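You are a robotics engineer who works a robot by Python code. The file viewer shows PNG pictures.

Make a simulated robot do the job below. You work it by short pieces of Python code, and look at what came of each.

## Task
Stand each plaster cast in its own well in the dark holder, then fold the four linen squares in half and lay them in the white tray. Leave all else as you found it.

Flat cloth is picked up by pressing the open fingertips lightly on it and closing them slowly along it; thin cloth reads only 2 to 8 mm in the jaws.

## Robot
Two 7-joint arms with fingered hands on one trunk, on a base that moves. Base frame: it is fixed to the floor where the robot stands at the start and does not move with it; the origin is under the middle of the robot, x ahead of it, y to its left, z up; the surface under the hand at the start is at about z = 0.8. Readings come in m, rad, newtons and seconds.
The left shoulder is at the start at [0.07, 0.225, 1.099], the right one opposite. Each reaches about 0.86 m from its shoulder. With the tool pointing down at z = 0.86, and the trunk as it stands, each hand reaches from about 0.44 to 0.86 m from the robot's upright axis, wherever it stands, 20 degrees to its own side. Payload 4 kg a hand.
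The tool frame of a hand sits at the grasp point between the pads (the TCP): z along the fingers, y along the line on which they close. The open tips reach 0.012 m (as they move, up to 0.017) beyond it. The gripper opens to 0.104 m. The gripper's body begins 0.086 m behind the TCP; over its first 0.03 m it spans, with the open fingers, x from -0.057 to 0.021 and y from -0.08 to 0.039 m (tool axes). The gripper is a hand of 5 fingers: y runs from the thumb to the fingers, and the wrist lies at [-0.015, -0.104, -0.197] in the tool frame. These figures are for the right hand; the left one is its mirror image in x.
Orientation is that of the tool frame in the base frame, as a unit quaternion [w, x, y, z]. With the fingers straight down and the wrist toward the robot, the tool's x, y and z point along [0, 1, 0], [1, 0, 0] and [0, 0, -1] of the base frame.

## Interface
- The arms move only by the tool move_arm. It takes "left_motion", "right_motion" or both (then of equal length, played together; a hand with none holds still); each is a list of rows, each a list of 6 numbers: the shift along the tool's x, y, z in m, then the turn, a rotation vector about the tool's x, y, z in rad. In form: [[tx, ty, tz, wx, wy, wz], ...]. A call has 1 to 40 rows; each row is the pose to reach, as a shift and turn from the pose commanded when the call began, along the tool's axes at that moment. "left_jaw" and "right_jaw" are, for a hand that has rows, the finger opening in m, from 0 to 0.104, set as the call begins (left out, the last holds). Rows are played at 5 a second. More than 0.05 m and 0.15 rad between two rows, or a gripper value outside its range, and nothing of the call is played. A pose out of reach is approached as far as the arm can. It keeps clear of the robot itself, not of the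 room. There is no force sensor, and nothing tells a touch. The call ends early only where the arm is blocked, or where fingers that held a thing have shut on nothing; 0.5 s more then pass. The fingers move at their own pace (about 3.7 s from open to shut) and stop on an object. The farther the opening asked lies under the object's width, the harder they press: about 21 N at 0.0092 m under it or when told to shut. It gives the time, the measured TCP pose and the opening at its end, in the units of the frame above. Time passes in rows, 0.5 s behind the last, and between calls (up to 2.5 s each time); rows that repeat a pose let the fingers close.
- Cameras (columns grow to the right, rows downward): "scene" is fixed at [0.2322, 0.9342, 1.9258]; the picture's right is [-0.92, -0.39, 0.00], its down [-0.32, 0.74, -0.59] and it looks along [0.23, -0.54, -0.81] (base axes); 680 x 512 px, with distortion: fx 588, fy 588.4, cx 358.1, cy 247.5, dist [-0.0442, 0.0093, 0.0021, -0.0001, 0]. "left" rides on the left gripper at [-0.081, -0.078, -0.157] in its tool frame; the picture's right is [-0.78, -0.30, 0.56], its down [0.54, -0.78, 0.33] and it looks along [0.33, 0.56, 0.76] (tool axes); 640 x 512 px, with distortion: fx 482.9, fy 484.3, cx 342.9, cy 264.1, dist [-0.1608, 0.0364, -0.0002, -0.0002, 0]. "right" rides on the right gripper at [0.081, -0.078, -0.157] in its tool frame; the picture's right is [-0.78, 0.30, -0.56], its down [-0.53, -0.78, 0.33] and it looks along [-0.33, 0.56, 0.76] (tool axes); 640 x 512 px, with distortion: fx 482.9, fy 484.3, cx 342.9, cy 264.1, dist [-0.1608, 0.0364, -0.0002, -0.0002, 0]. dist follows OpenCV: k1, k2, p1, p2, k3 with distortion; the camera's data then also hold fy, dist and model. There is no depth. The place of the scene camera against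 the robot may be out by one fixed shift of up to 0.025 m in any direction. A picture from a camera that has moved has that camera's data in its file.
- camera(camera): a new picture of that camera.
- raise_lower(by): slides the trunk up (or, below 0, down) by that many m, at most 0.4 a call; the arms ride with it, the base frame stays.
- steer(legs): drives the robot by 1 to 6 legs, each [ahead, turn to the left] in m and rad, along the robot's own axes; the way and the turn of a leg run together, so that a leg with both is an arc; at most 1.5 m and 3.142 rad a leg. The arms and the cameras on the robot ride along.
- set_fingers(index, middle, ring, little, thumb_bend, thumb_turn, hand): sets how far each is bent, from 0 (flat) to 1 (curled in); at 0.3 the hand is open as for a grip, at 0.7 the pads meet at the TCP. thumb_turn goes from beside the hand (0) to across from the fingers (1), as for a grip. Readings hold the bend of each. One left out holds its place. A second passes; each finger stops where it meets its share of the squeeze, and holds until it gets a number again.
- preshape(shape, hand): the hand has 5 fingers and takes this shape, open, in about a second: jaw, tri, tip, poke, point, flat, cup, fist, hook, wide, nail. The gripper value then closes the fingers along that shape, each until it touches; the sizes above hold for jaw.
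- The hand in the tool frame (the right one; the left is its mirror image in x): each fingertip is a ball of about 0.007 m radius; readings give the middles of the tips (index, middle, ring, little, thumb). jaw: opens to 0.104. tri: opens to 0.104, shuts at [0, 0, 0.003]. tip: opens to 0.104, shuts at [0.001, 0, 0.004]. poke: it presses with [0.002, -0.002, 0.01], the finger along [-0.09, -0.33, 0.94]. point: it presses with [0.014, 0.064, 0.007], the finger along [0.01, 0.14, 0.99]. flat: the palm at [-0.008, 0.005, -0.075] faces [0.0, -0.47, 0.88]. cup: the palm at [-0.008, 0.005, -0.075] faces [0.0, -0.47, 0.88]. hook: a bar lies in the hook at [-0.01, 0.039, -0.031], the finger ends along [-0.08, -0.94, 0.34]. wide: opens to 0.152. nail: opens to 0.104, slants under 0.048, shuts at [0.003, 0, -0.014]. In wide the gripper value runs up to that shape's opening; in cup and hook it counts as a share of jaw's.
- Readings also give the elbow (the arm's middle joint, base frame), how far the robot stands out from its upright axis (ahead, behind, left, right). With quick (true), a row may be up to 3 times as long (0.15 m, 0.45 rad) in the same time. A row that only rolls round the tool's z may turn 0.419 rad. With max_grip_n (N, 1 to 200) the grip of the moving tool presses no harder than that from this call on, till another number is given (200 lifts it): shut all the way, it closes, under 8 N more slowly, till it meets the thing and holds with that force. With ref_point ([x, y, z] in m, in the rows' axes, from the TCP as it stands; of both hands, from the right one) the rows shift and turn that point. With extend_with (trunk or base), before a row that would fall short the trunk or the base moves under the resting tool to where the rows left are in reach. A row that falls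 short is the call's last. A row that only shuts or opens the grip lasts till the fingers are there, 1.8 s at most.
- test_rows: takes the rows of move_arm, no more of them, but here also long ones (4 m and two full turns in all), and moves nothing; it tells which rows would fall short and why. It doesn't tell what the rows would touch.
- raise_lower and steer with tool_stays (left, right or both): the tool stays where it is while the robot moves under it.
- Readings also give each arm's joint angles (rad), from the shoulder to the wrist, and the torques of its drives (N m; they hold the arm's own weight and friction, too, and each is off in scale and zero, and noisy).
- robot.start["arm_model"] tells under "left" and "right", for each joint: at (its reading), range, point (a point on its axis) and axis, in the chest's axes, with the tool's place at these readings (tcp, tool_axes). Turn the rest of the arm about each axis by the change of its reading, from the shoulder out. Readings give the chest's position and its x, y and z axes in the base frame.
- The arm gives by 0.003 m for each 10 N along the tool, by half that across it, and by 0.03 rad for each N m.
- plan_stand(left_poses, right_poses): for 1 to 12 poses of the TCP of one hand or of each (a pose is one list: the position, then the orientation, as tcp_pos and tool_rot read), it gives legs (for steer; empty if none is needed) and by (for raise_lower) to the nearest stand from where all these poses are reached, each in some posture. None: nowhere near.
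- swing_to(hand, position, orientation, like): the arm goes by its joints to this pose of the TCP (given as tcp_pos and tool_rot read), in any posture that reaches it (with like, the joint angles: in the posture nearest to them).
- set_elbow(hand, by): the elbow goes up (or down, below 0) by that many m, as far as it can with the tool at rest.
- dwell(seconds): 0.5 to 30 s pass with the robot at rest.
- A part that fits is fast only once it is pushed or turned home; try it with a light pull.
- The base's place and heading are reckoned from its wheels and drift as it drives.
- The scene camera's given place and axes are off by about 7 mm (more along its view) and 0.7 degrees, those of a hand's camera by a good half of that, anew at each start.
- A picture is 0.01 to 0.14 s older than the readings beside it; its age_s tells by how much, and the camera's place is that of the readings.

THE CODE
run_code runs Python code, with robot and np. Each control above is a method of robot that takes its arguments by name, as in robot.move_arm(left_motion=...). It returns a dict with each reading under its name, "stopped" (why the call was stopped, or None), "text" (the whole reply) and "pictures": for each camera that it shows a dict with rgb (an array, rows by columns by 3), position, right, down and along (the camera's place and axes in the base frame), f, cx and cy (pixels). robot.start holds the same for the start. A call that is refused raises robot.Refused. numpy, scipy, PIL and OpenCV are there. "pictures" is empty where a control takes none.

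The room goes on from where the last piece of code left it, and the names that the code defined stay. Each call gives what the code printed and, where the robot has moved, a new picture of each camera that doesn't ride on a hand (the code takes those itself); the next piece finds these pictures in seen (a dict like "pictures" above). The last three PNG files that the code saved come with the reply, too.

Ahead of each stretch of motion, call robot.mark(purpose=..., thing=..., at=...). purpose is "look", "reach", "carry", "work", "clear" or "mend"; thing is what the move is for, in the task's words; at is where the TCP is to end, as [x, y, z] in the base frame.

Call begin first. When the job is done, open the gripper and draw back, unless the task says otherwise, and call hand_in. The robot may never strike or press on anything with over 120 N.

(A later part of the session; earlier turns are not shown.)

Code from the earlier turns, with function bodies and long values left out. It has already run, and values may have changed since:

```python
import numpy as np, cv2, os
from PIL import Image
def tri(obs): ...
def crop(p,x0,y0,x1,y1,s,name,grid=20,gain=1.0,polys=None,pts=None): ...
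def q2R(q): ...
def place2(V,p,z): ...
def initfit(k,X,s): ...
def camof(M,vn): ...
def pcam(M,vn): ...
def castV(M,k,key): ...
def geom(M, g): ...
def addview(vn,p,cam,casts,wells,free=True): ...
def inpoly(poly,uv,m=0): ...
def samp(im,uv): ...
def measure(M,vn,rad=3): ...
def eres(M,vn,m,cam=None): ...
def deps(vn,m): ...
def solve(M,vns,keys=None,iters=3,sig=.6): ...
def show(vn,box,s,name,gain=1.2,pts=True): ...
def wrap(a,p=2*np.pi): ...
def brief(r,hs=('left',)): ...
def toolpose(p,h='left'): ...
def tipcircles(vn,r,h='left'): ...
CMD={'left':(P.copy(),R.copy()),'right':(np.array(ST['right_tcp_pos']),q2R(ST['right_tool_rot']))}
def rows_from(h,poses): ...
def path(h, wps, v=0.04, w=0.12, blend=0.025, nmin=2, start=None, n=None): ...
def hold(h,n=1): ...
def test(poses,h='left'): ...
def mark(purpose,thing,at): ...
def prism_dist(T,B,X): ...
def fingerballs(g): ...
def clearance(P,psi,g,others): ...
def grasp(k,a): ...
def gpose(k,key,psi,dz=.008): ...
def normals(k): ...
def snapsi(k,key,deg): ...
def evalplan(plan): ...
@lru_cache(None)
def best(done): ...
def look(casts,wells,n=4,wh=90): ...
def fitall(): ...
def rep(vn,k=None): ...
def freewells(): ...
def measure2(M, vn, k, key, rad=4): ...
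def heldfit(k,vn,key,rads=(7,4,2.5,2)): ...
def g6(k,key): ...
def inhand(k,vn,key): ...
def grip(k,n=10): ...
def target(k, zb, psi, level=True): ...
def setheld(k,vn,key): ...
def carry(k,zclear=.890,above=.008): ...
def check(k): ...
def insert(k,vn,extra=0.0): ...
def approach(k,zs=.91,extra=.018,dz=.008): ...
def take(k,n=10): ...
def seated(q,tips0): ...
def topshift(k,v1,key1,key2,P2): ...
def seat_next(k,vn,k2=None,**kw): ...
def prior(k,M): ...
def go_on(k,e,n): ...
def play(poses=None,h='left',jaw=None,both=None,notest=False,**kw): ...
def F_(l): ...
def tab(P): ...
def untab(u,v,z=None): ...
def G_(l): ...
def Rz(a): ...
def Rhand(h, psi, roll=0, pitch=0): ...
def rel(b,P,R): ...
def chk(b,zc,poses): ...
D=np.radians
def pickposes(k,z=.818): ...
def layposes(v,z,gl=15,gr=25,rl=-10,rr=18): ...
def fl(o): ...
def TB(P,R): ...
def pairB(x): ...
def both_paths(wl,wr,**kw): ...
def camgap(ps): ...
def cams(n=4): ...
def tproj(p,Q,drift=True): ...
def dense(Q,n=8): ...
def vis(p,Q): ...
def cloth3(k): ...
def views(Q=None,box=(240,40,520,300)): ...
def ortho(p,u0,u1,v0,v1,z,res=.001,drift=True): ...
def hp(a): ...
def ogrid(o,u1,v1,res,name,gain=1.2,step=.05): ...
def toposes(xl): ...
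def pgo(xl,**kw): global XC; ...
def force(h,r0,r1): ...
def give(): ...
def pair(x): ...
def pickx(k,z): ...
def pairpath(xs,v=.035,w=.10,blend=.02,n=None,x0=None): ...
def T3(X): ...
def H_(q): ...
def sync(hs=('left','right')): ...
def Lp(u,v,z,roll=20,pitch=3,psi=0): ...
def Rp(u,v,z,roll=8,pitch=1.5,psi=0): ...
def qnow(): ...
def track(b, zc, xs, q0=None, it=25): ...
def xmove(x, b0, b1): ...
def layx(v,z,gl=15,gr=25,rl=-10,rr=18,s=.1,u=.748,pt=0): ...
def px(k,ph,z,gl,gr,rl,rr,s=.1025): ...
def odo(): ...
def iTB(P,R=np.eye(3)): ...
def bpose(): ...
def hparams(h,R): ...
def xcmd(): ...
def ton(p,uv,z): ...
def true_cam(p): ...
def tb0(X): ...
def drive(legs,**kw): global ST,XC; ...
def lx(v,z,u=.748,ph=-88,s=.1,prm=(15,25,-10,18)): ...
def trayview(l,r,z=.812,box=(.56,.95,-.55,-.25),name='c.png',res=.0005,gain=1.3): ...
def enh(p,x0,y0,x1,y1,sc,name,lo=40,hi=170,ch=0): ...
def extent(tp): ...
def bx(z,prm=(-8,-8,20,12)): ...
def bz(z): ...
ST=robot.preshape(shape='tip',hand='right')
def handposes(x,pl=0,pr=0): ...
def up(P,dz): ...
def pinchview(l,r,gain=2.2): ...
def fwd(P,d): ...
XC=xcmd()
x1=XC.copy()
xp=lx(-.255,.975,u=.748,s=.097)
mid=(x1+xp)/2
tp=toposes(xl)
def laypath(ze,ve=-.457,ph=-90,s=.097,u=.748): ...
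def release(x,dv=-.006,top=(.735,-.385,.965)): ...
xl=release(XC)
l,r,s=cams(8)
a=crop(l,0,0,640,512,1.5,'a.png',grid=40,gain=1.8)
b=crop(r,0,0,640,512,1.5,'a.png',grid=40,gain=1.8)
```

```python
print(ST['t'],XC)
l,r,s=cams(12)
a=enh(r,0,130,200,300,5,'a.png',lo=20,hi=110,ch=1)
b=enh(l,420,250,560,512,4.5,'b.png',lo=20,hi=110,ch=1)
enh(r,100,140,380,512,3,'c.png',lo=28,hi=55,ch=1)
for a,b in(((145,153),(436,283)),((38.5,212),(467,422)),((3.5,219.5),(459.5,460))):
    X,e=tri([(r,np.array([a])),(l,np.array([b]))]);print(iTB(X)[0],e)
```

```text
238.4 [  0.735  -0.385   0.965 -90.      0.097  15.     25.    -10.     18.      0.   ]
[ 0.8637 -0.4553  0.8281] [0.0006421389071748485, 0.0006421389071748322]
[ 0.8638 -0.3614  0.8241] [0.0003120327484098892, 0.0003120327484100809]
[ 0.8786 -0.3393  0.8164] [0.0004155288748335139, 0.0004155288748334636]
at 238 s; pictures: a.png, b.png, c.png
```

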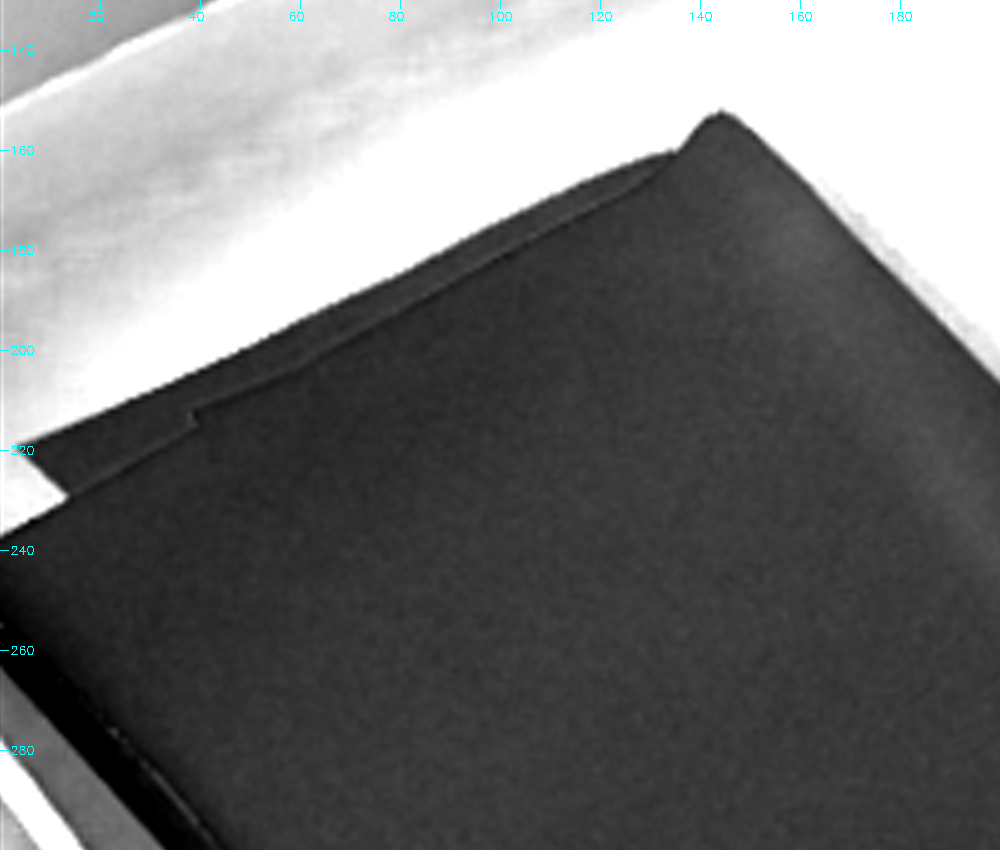

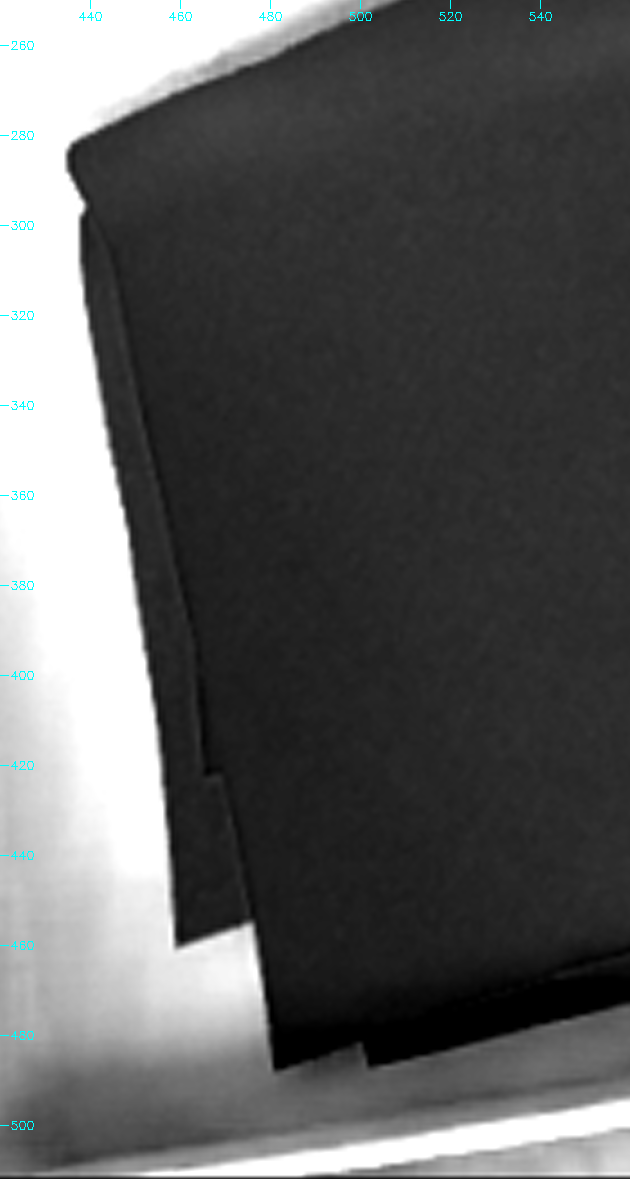

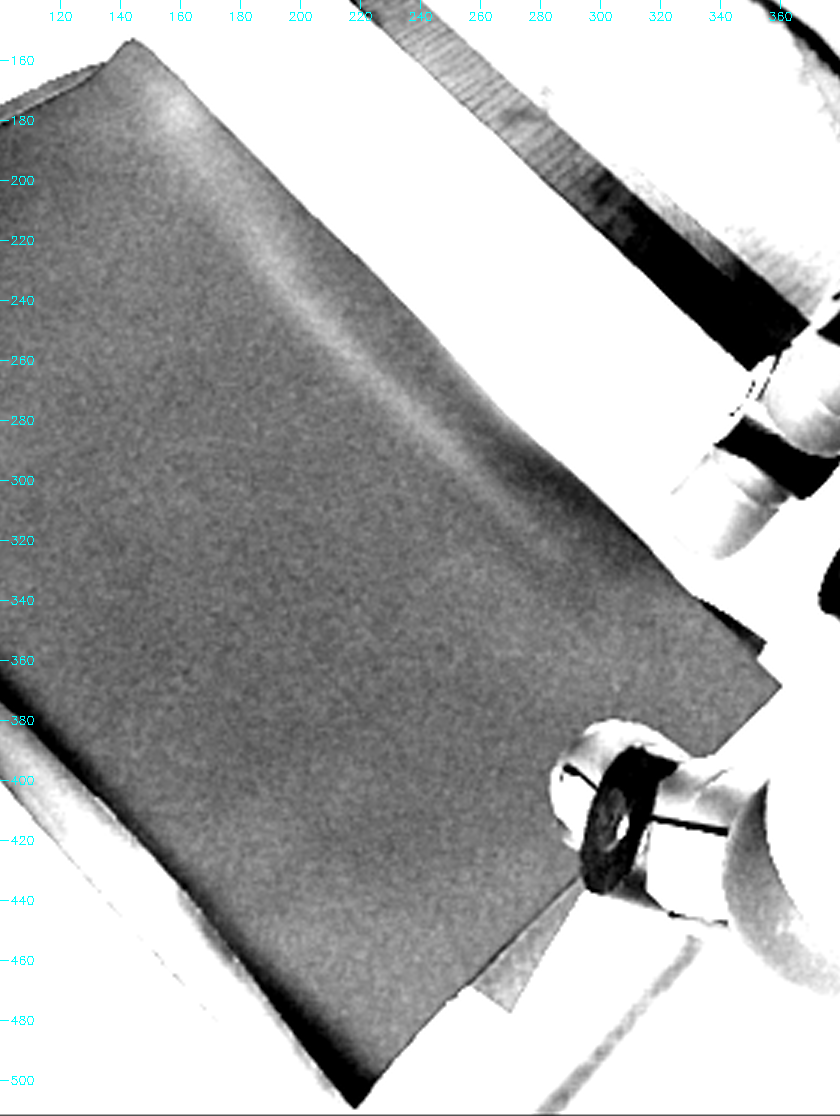

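```python
def tippose(h,tip,psi,roll,pitch,off=(0,.027,.0042)):
    R=Rhand(h,D(psi),D(roll),D(pitch));return TB(np.array(tip,float)-R@np.array(off),R)
def tipsT():return {h:[iTB(np.array(ST[h+'_tcp_pos'])+q2R(ST[h+'_tool_rot'])@np.array(ST[h+'_fingertips'][i]))[0].round(4) for i in(0,4)] for h in('left','right')}
TL=lambda v,z:tippose('left',[.842,v,z],-75,-5,-7)
TR=lambda v,z:tippose('right',[.660,v,z],-65,18,-7)
bp=both_paths([TL(-.415,.87),TL(-.42,.8275)],[TR(-.425,.87),TR(-.43,.826)],v=.025,blend=.015)
print(camgap(bp),extent(bp))
mark('work','black linen square',TR(-.43,.826)[0])
play(both=bp,jaw=.04);give();print(tipsT())
l,r,s=cams(6)
pinchview(l,r,1.8)
```

```text
[0.043 0.041 0.04  0.039 0.039 0.039 0.039] {'left': (array([ 0.688, -0.471,  0.819]), array([ 0.9  , -0.284,  1.165])), 'right': (array([ 0.489, -0.49 ,  0.818]), array([ 0.682, -0.287,  1.141]))}
t 240.2 left [0.7714, -0.514, 0.8333] psi -83.5 z [ 0.073  0.13  -0.989] gap 0.0369 q [ 1.4   0.29 -1.36  0.76  1.43 -1.04 -0.33] chest 1.0981 STOP: None
    tips [[0.0, 0.0264, 0.0044], [0.0084, -0.0043, -0.0469], [0.0004, -0.0275, 0.0032]] tq [22.71, 0.27, 5.78, 4.06, -0.15, 0.82, 0.22]
t 240.2 right [0.5834, -0.4995, 0.833] psi -71.6 z [ 0.269  0.195 -0.943] gap 0.0393 q [ 1.54  0.29 -1.75  1.64 -2.24  1.33 -1.  ] chest 1.0981 STOP: None
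    tips [[0.0001, 0.0272, 0.0047], [-0.008, -0.003, -0.0474], [0.0005, -0.0282, 0.0031]] tq [17.4, -0.17, 7.41, -0.51, -0.88, -0.02, 0.04]
left give mm [-0.0441  1.1403 -1.6308] tip z [0.8258 0.8809 0.8335]
right give mm [-0.6237 -1.1851 -0.0941] tip z [0.8257 0.8755 0.8332]
{'left': [array([ 0.8415, -0.4183,  0.8258]), array([ 0.8276, -0.3668,  0.8335])], 'right': [array([ 0.66  , -0.4313,  0.8257]), array([ 0.6347, -0.3826,  0.8332])]}
at 240 s; pictures: scene, a.png
```

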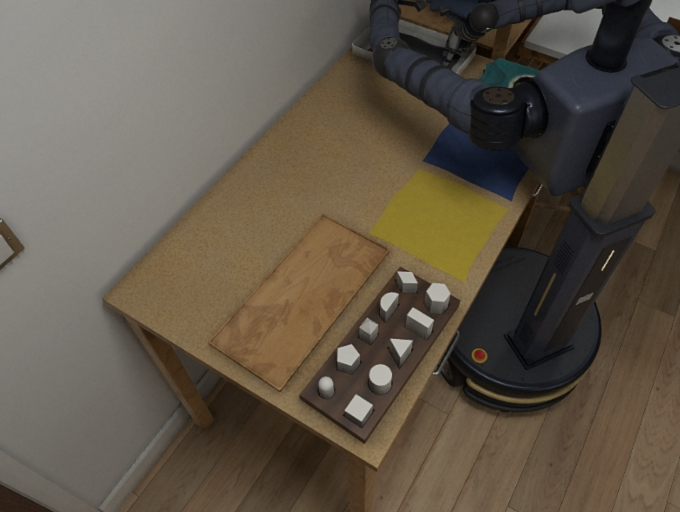

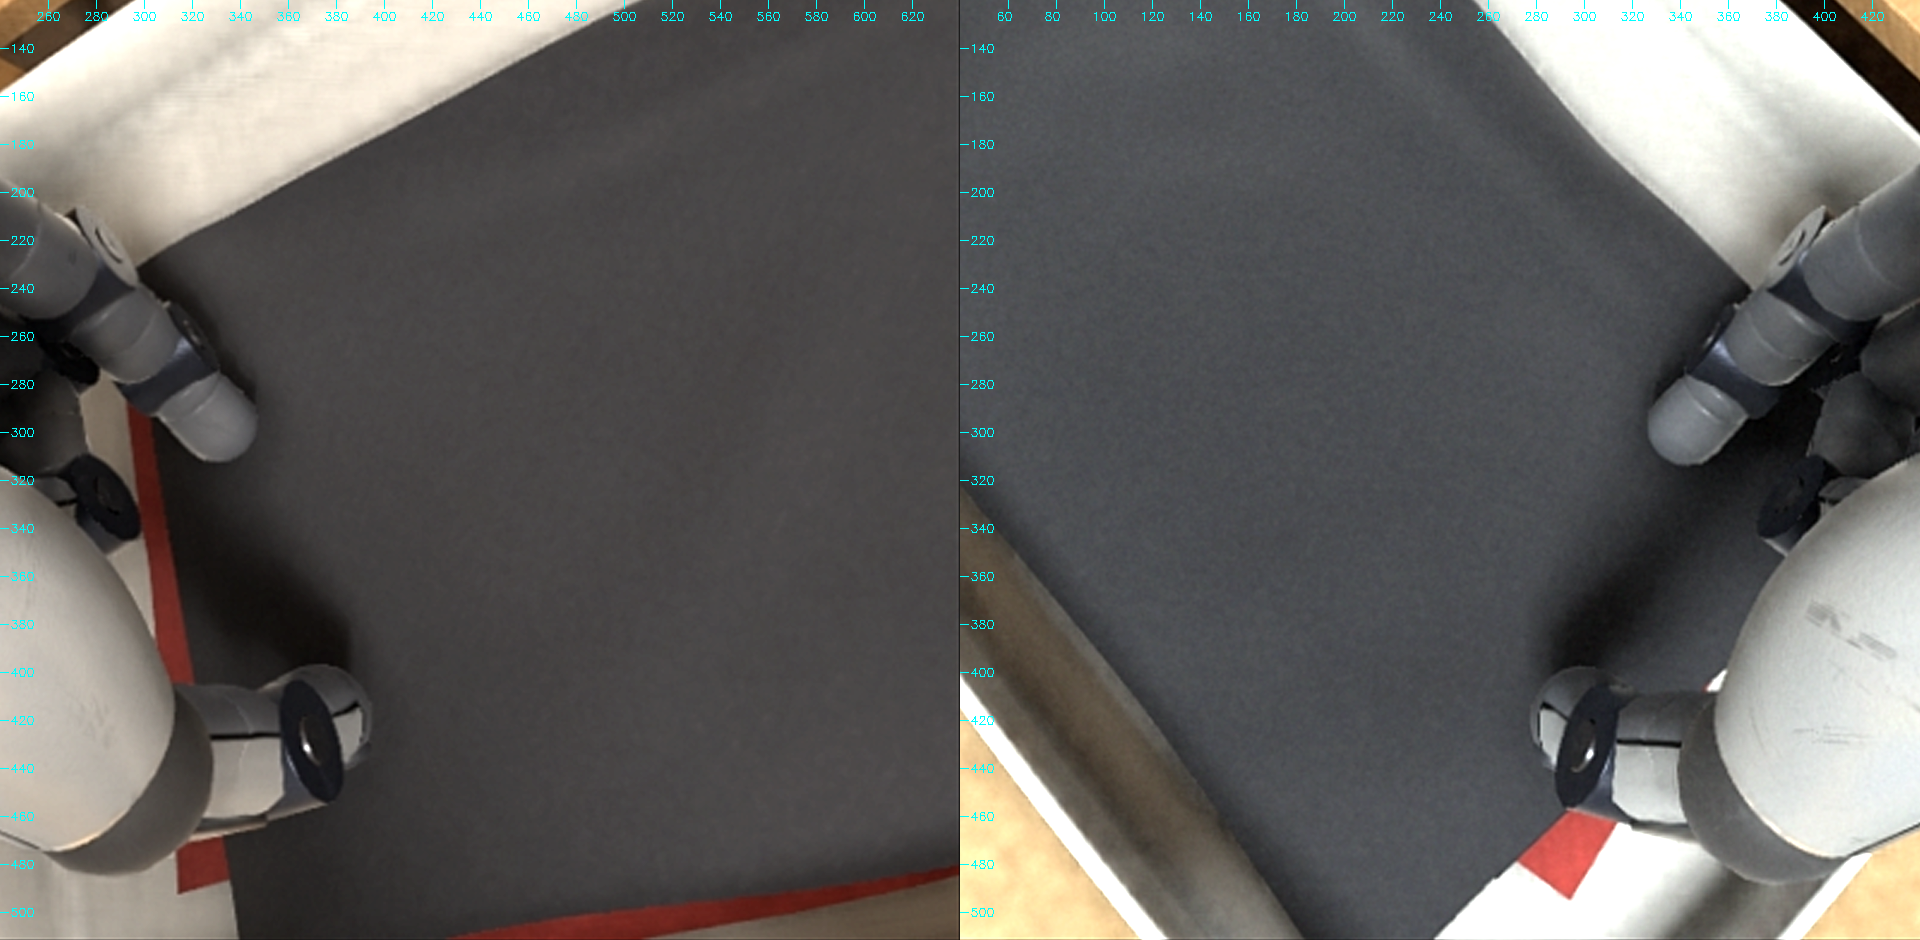

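```python
print(ton(r,[[263,486]],.818))
l0,r0=l,r
g0={h:ST[h+'_tcp_pos'][2]-CMD[h][0][2] for h in CMD}
zl,zr=.8275-.0045,.826-.0045
play(both={'left':[TL(-.42,zl)],'right':[TR(-.43,zr)]});give()
print({h:round(1000*(ST[h+'_tcp_pos'][2]-CMD[h][0][2]-g0[h]),1) for h in CMD},tipsT())
l,r,s=cams(6)
pinchview(l,r,1.8)
```

```text
[[ 0.6274 -0.3591  0.818 ]]
t 240.9 left [0.7712, -0.5144, 0.829] psi -83.5 z [ 0.075  0.13  -0.989] gap 0.0369 q [ 1.4   0.29 -1.36  0.76  1.42 -1.03 -0.33] chest 1.0981 STOP: None
    tips [[0.0, 0.0264, 0.0044], [0.0084, -0.0043, -0.0469], [0.0004, -0.0275, 0.0032]] tq [22.16, -0.5, 5.84, 3.52, 0.03, 0.68, 0.12]
t 240.9 right [0.5835, -0.4996, 0.8285] psi -71.6 z [ 0.269  0.195 -0.943] gap 0.0393 q [ 1.53  0.29 -1.76  1.64 -2.25  1.33 -1.  ] chest 1.0981 STOP: None
    tips [[0.0001, 0.0272, 0.0047], [-0.008, -0.003, -0.0474], [0.0005, -0.0282, 0.0031]] tq [17.66, -1.0, 7.39, -0.75, -0.73, 0.02, -0.1]
left give mm [-0.2441  0.7403 -1.4308] tip z [0.8215 0.8766 0.8292]
right give mm [-0.5237 -1.2851 -0.0941] tip z [0.8212 0.871  0.8287]
{'left': np.float64(0.2), 'right': np.float64(0.0)} {'left': [array([ 0.8414, -0.4187,  0.8215]), array([ 0.8275, -0.3672,  0.8292])], 'right': [array([ 0.6601, -0.4314,  0.8212]), array([ 0.6348, -0.3826,  0.8287])]}
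at 241 s; pictures: scene, a.png
```

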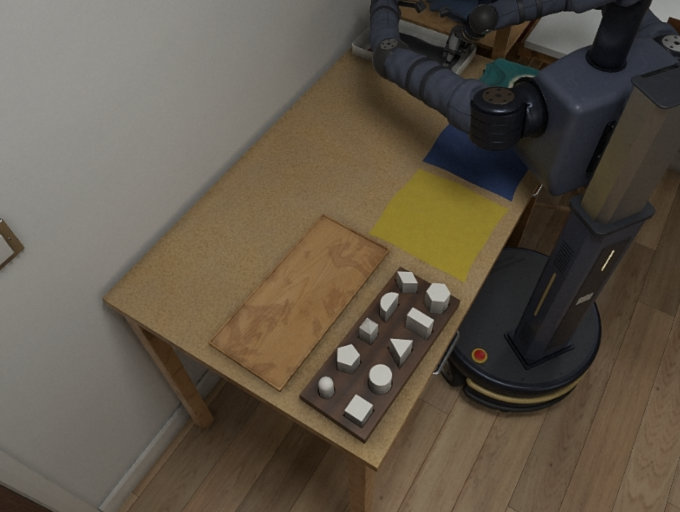

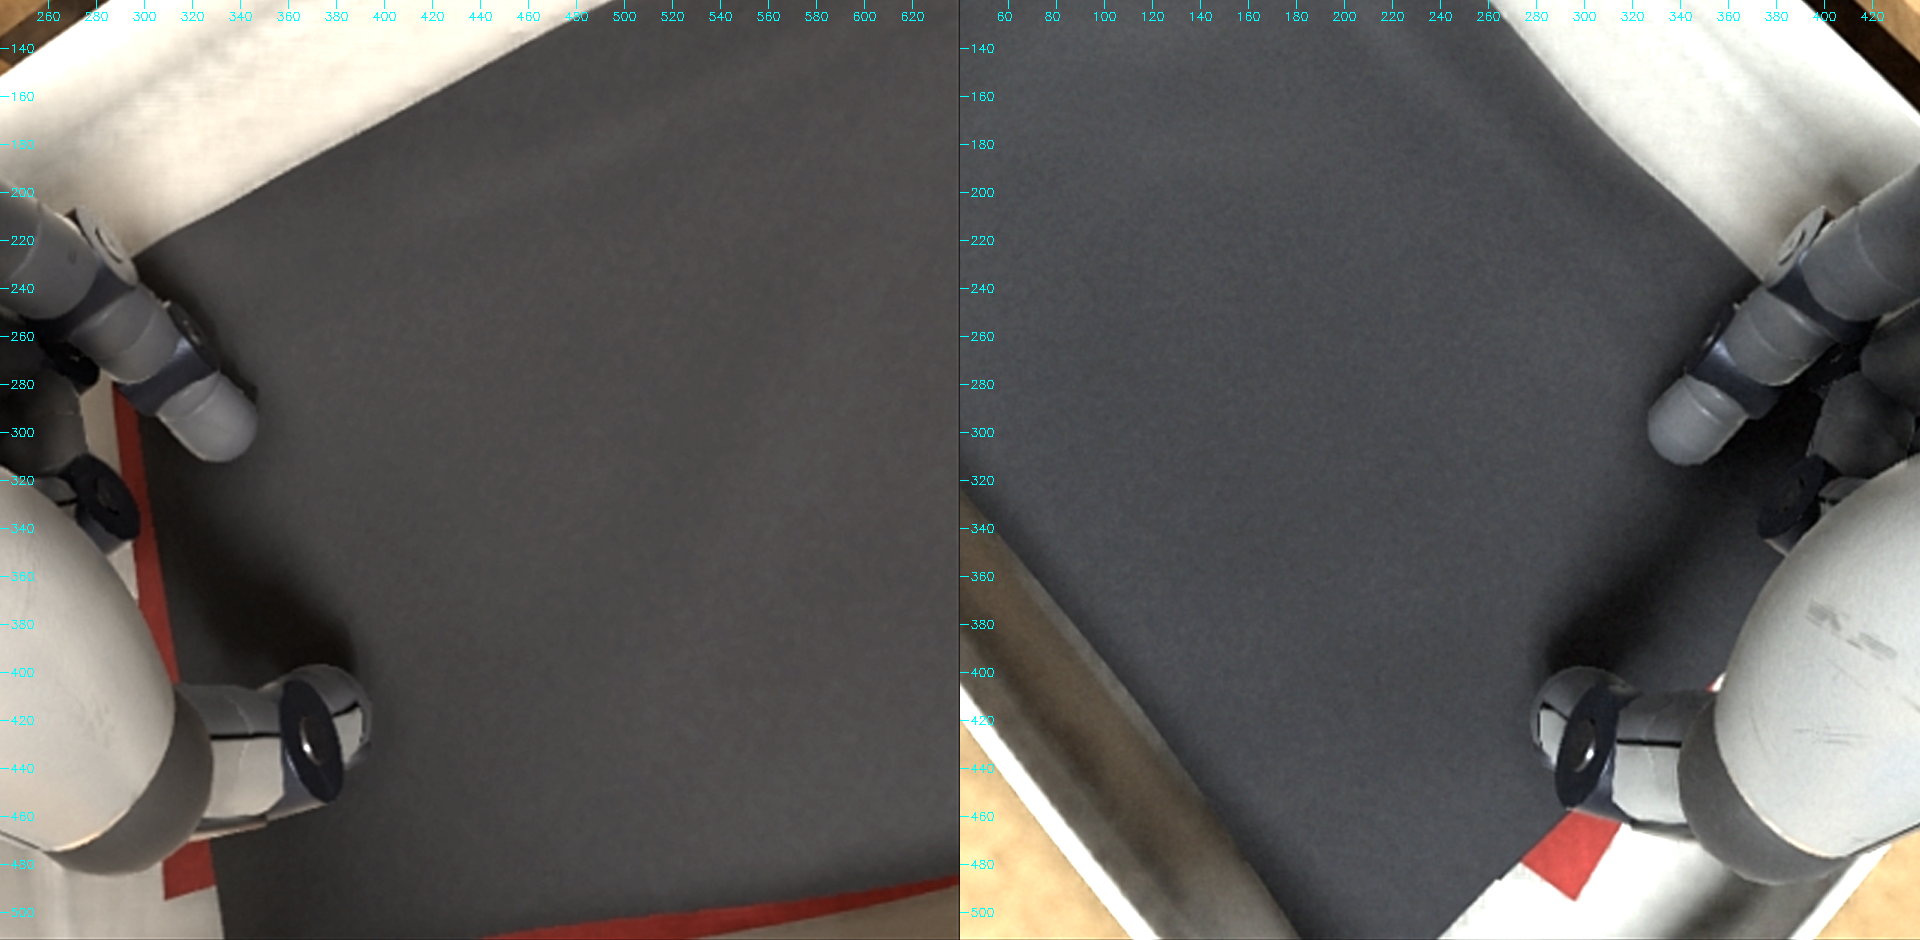

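```python
zl-=.003;zr-=.003
play(both={'left':[TL(-.42,zl)],'right':[TR(-.43,zr)]});give()
print({h:round(1000*(ST[h+'_tcp_pos'][2]-CMD[h][0][2]-g0[h]),1) for h in CMD},tipsT())
l,r,s=cams(8)
a=enh(l,260,200,460,400,4.5,'a.png',lo=15,hi=70,ch=1);b=enh(r,220,200,420,400,4.5,'a.png',lo=15,hi=70,ch=1);Image.fromarray(np.hstack([a,b])).save('a.png')
```

```text
t 241.5 left [0.7719, -0.5146, 0.8269] psi -83.5 z [ 0.073  0.13  -0.989] gap 0.0369 q [ 1.4   0.29 -1.36  0.75  1.42 -1.03 -0.34] chest 1.0981 STOP: None
    tips [[0.0, 0.0264, 0.0044], [0.0084, -0.0043, -0.0469], [0.0004, -0.0275, 0.0032]] tq [22.01, -0.61, 5.73, 3.74, -0.1, 0.69, 0.21]
t 241.5 right [0.5839, -0.4998, 0.8258] psi -71.6 z [ 0.269  0.195 -0.943] gap 0.0393 q [ 1.53  0.29 -1.76  1.63 -2.26  1.32 -1.  ] chest 1.0981 STOP: None
    tips [[0.0001, 0.0272, 0.0047], [-0.008, -0.003, -0.0474], [0.0005, -0.0282, 0.0031]] tq [17.44, -1.14, 7.22, -0.79, -0.8, -0.1, -0.07]
left give mm [ 0.4559  0.5403 -0.5308] tip z [0.8194 0.8745 0.8271]
right give mm [-0.1237 -1.4851  0.2059] tip z [0.8185 0.8683 0.826 ]
{'left': np.float64(1.1), 'right': np.float64(0.3)} {'left': [array([ 0.8421, -0.4188,  0.8194]), array([ 0.8282, -0.3673,  0.8271])], 'right': [array([ 0.6605, -0.4315,  0.8185]), array([ 0.6352, -0.3828,  0.826 ])]}
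at 242 s; pictures: scene, a.png
```

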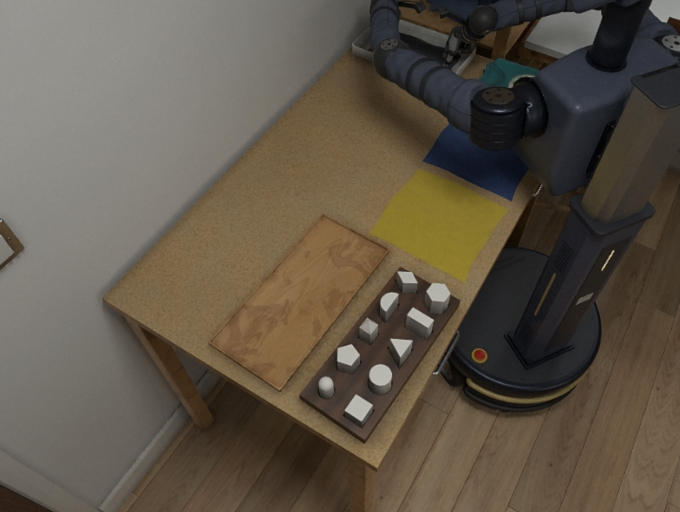

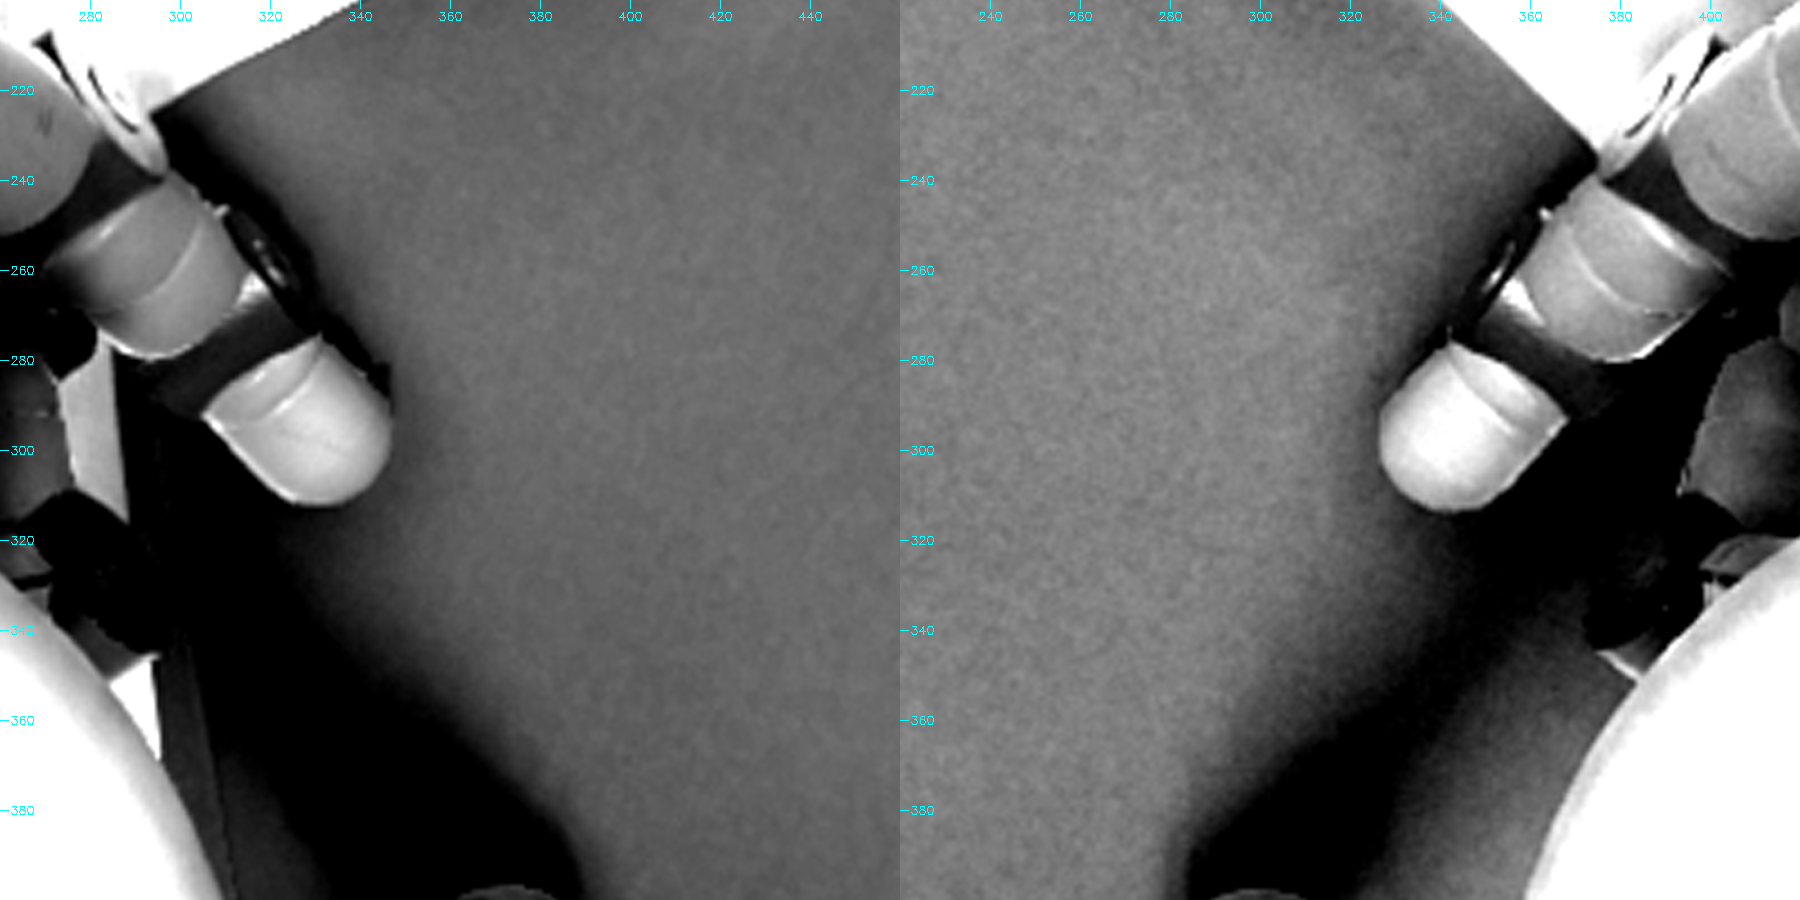

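```python
l0,r0=l,r
n=7;f=[(1-np.cos(np.pi*i/n))/2 for i in range(1,n+1)]
mark('work','black linen square',TR(-.452,zr)[0])
play(both={'left':[TL(-.42-.028*t,zl) for t in f],'right':[TR(-.43-.022*t,zr-.0004) for t in f]});give()
print(tipsT())
l,r,s=cams(8)
a=crop(l,0,0,640,512,1.5,'a.png',grid=40,gain=1.8);b=crop(r,0,0,640,512,1.5,'a.png',grid=40,gain=1.8);Image.fromarray(np.hstack([a,b])).save('a.png')
trayview(l0,r0,.816,name='b.png',gain=1.8);trayview(l,r,.816,gain=1.8)
```

```text
t 243.3 left [0.7672, -0.5427, 0.8259] psi -83.5 z [ 0.073  0.13  -0.989] gap 0.0369 q [ 1.41  0.15 -1.34  0.53  1.44 -1.02 -0.43] chest 1.0981 STOP: None
    tips [[0.0, 0.0264, 0.0044], [0.0084, -0.0043, -0.0469], [0.0004, -0.0275, 0.0032]] tq [23.57, -0.31, 4.89, 4.07, 0.0, 0.74, 0.19]
t 243.3 right [0.5805, -0.5206, 0.8255] psi -71.6 z [ 0.269  0.195 -0.943] gap 0.0393 q [ 1.53  0.33 -1.76  1.62 -2.25  1.29 -1.04] chest 1.0981 STOP: None
    tips [[0.0001, 0.0272, 0.0047], [-0.008, -0.003, -0.0474], [0.0005, -0.0282, 0.0031]] tq [17.07, 0.07, 7.53, -0.67, -0.79, -0.14, -0.06]
left give mm [ 0.0878  0.1032 -1.5308] tip z [0.8184 0.8735 0.8261]
right give mm [-0.1201 -0.55    0.3059] tip z [0.8182 0.868  0.8257]
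{'left': [array([ 0.8418, -0.4473,  0.8184]), array([ 0.8279, -0.3958,  0.8261])], 'right': [array([ 0.6604, -0.4526,  0.8182]), array([ 0.6351, -0.4039,  0.8257])]}
at 243 s; pictures: scene, a.png, b.png, c.png
```

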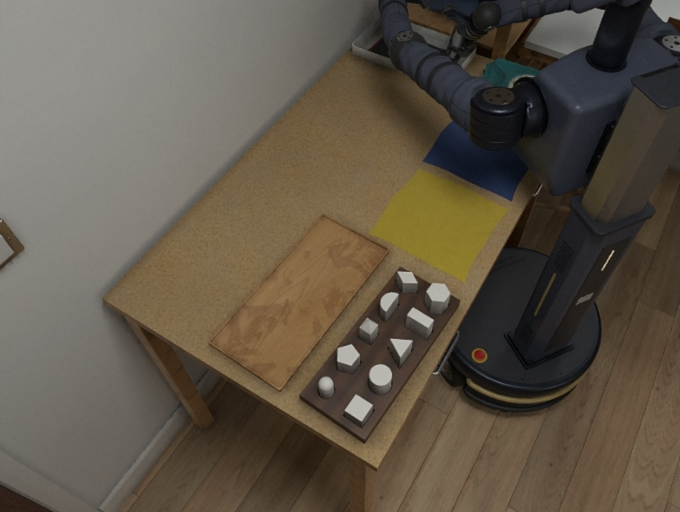

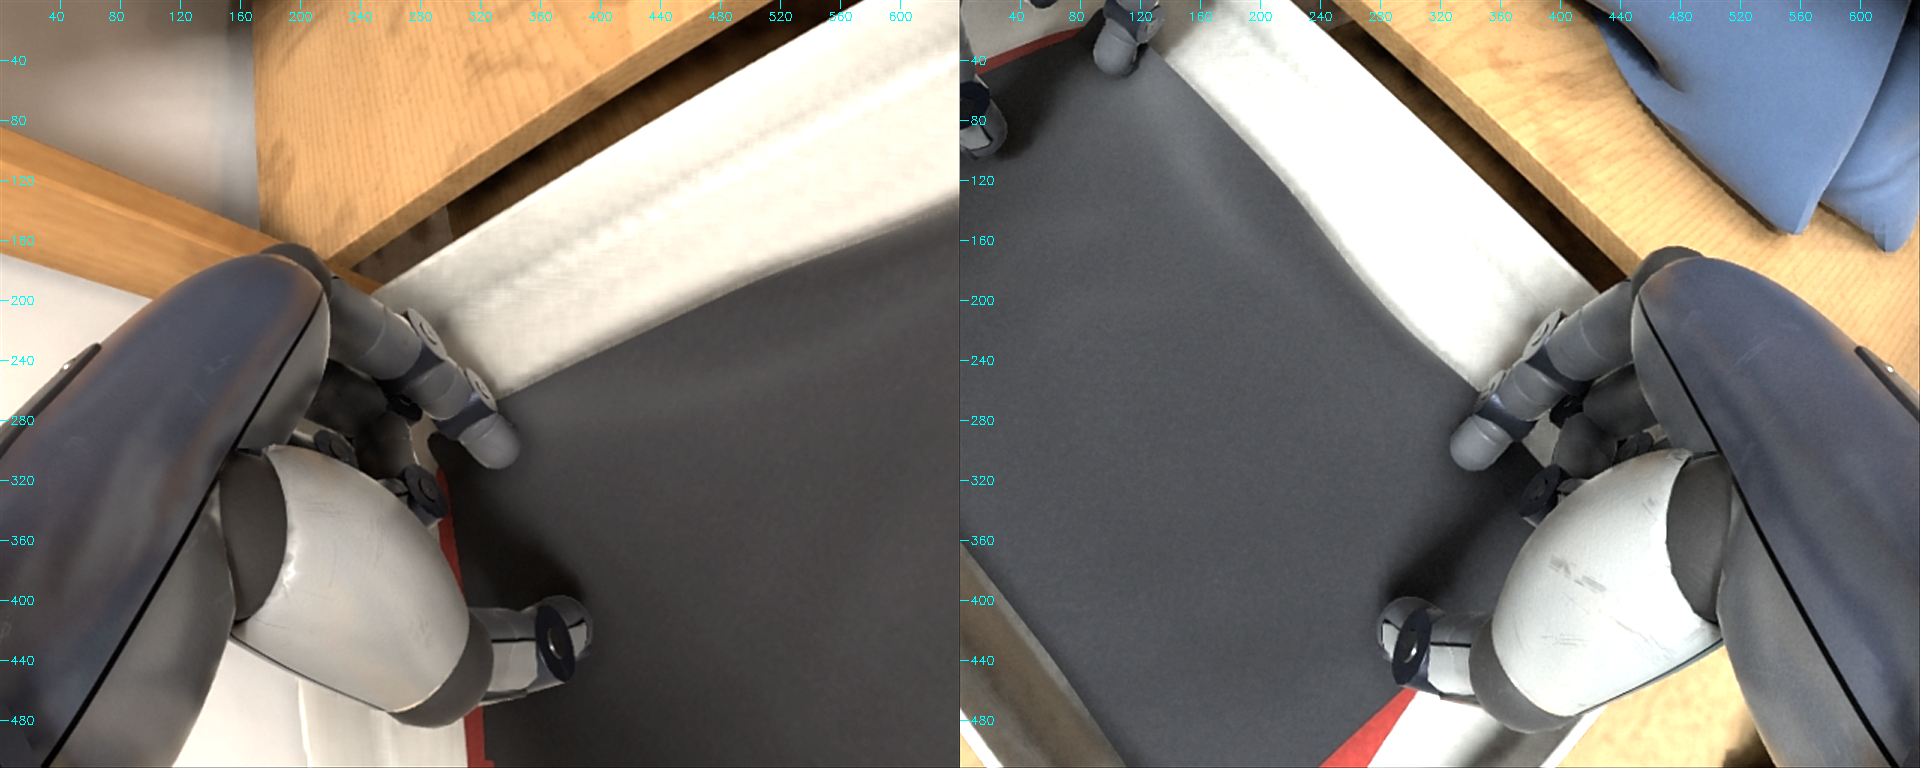

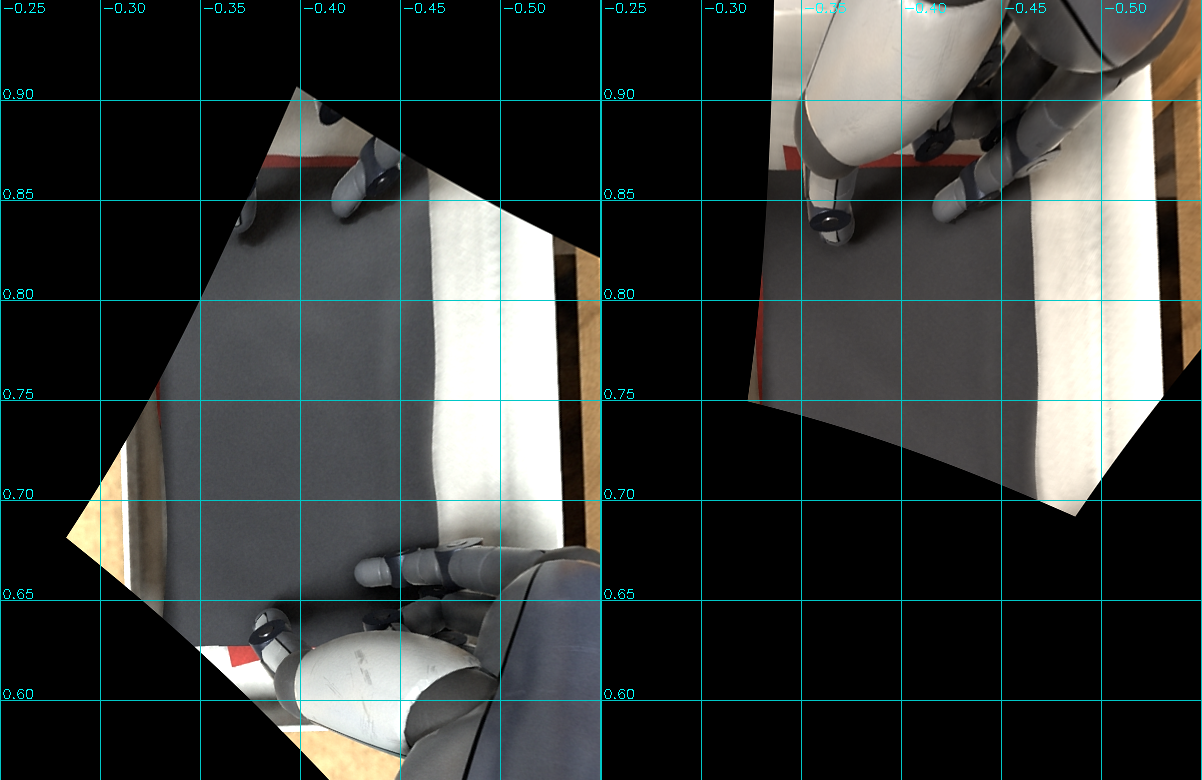

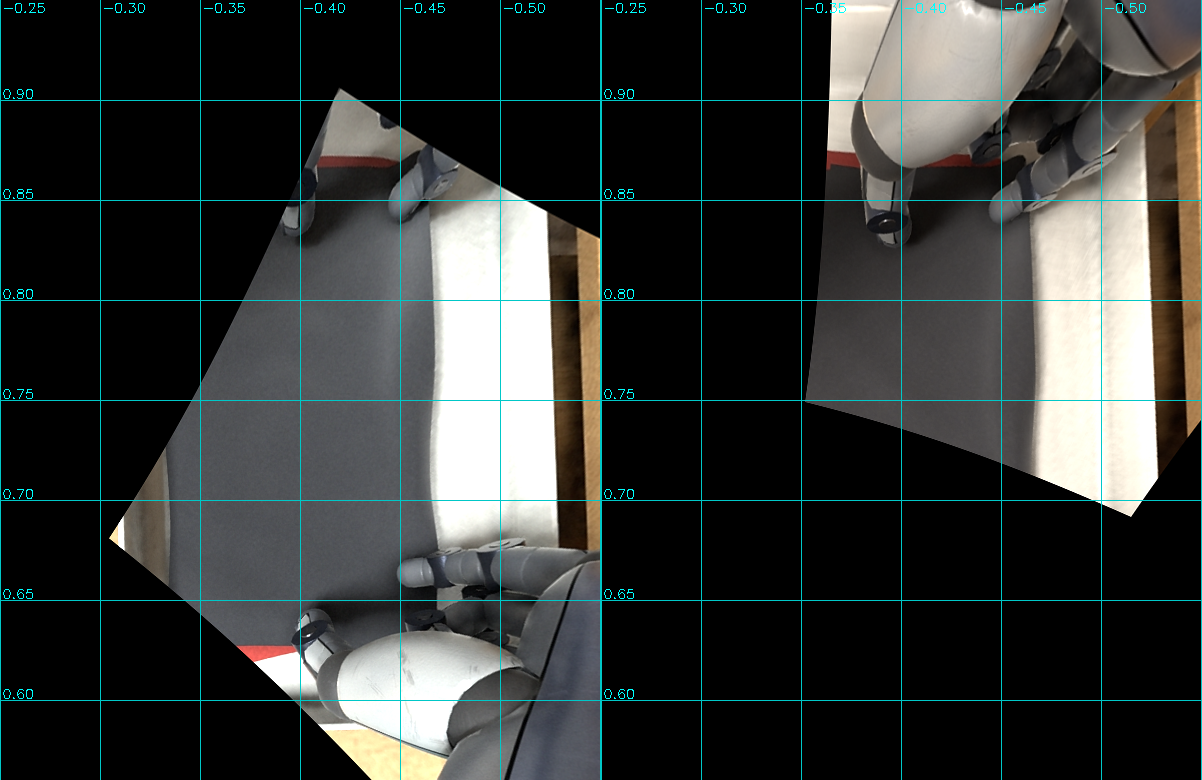

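```python
vl,vr=-.415,-.425
mark('work','black linen square',TR(vr,.815)[0])
zl,zr=.8170,.8152
bp={'left':[TL(-.446,.828),TL(-.431,.833),TL(vl-.002,.828),TL(vl,.820),TL(vl,zl)],'right':[TR(-.451,.827),TR(-.438,.832),TR(vr-.002,.827),TR(vr,.8185),TR(vr,zr)]}
play(both=bp)
def gv():return {h:round(1000*(ST[h+'_tcp_pos'][2]-CMD[h][0][2]-g0[h]),1) for h in CMD}
print(gv(),tipsT())
for i in range(2):
    g=gv()
    if g['left']>=1.5 and g['right']>=1.0:break
    if g['left']<1.5:zl-=.002
    if g['right']<1.0:zr-=.002
    play(both={'left':[TL(vl,zl)],'right':[TR(vr,zr)]});print(gv(),tipsT())
l,r,s=cams(8)
pinchview(l,r,1.8)
```

```text
t 244.6 left [0.7721, -0.5098, 0.8228] psi -83.5 z [ 0.073  0.13  -0.989] gap 0.0369 q [ 1.38  0.3  -1.34  0.77  1.4  -1.03 -0.33] chest 1.0981 STOP: None
    tips [[0.0, 0.0264, 0.0044], [0.0084, -0.0043, -0.0469], [0.0004, -0.0275, 0.0032]] tq [22.19, -0.9, 6.08, 3.67, -0.08, 0.73, 0.13]
t 244.6 right [0.5848, -0.4946, 0.8223] psi -71.6 z [ 0.269  0.195 -0.943] gap 0.0393 q [ 1.52  0.28 -1.76  1.63 -2.26  1.32 -0.99] chest 1.0981 STOP: None
    tips [[0.0001, 0.0272, 0.0047], [-0.008, -0.003, -0.0474], [0.0005, -0.0282, 0.0031]] tq [17.36, -0.01, 7.03, 0.03, -0.7, -0.03, -0.04]
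{'left': np.float64(0.0), 'right': np.float64(0.1)} {'left': [array([ 0.8416, -0.414 ,  0.8153]), array([ 0.8277, -0.3625,  0.823 ])], 'right': [array([ 0.6606, -0.4263,  0.815 ]), array([ 0.6353, -0.3775,  0.8225])]}
t 245.3 left [0.7722, -0.51, 0.8214] psi -83.5 z [ 0.073  0.13  -0.989] gap 0.0369 q [ 1.38  0.3  -1.34  0.77  1.4  -1.03 -0.33] chest 1.0981 STOP: None
    tips [[0.0, 0.0264, 0.0044], [0.0084, -0.0043, -0.0469], [0.0004, -0.0275, 0.0032]] tq [22.76, -0.16, 5.9, 3.91, -0.13, 0.63, 0.14]
t 245.3 right [0.5846, -0.4943, 0.8207] psi -71.6 z [ 0.269  0.195 -0.943] gap 0.0393 q [ 1.52  0.28 -1.76  1.63 -2.26  1.32 -0.99] chest 1.0981 STOP: None
    tips [[0.0001, 0.0272, 0.0047], [-0.008, -0.003, -0.0474], [0.0005, -0.0282, 0.0031]] tq [17.16, -0.81, 7.28, -0.48, -0.72, 0.0, -0.03]
{'left': np.float64(0.6), 'right': np.float64(0.5)} {'left': [array([ 0.8417, -0.4142,  0.8139]), array([ 0.8278, -0.3627,  0.8216])], 'right': [array([ 0.6603, -0.426 ,  0.8134]), array([ 0.6351, -0.3772,  0.8209])]}
t 245.7 left [0.7717, -0.5095, 0.8207] psi -83.5 z [ 0.075  0.13  -0.989] gap 0.0371 q [ 1.37  0.3  -1.34  0.78  1.4  -1.03 -0.33] chest 1.0982 STOP: None
    tips [[0.0, 0.0264, 0.0044], [0.0084, -0.0043, -0.0469], [0.0004, -0.0275, 0.0032]] tq [20.4, -0.02, 5.67, 3.42, -0.18, 0.44, 0.17]
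t 245.7 right [0.5849, -0.4946, 0.8198] psi -71.6 z [ 0.271  0.197 -0.942] gap 0.0393 q [ 1.52  0.27 -1.77  1.63 -2.27  1.32 -0.98] chest 1.0982 STOP: None
    tips [[0.0001, 0.0272, 0.0047], [-0.008, -0.003, -0.0474], [0.0005, -0.0282, 0.0031]] tq [15.99, -0.86, 6.46, -0.72, -0.53, -0.21, -0.04]
{'left': np.float64(1.9), 'right': np.float64(1.6)} {'left': [array([ 0.8412, -0.4138,  0.8132]), array([ 0.8272, -0.3623,  0.8209])], 'right': [array([ 0.6607, -0.4262,  0.8125]), array([ 0.6354, -0.3775,  0.8201])]}
at 246 s; pictures: scene, a.png
```

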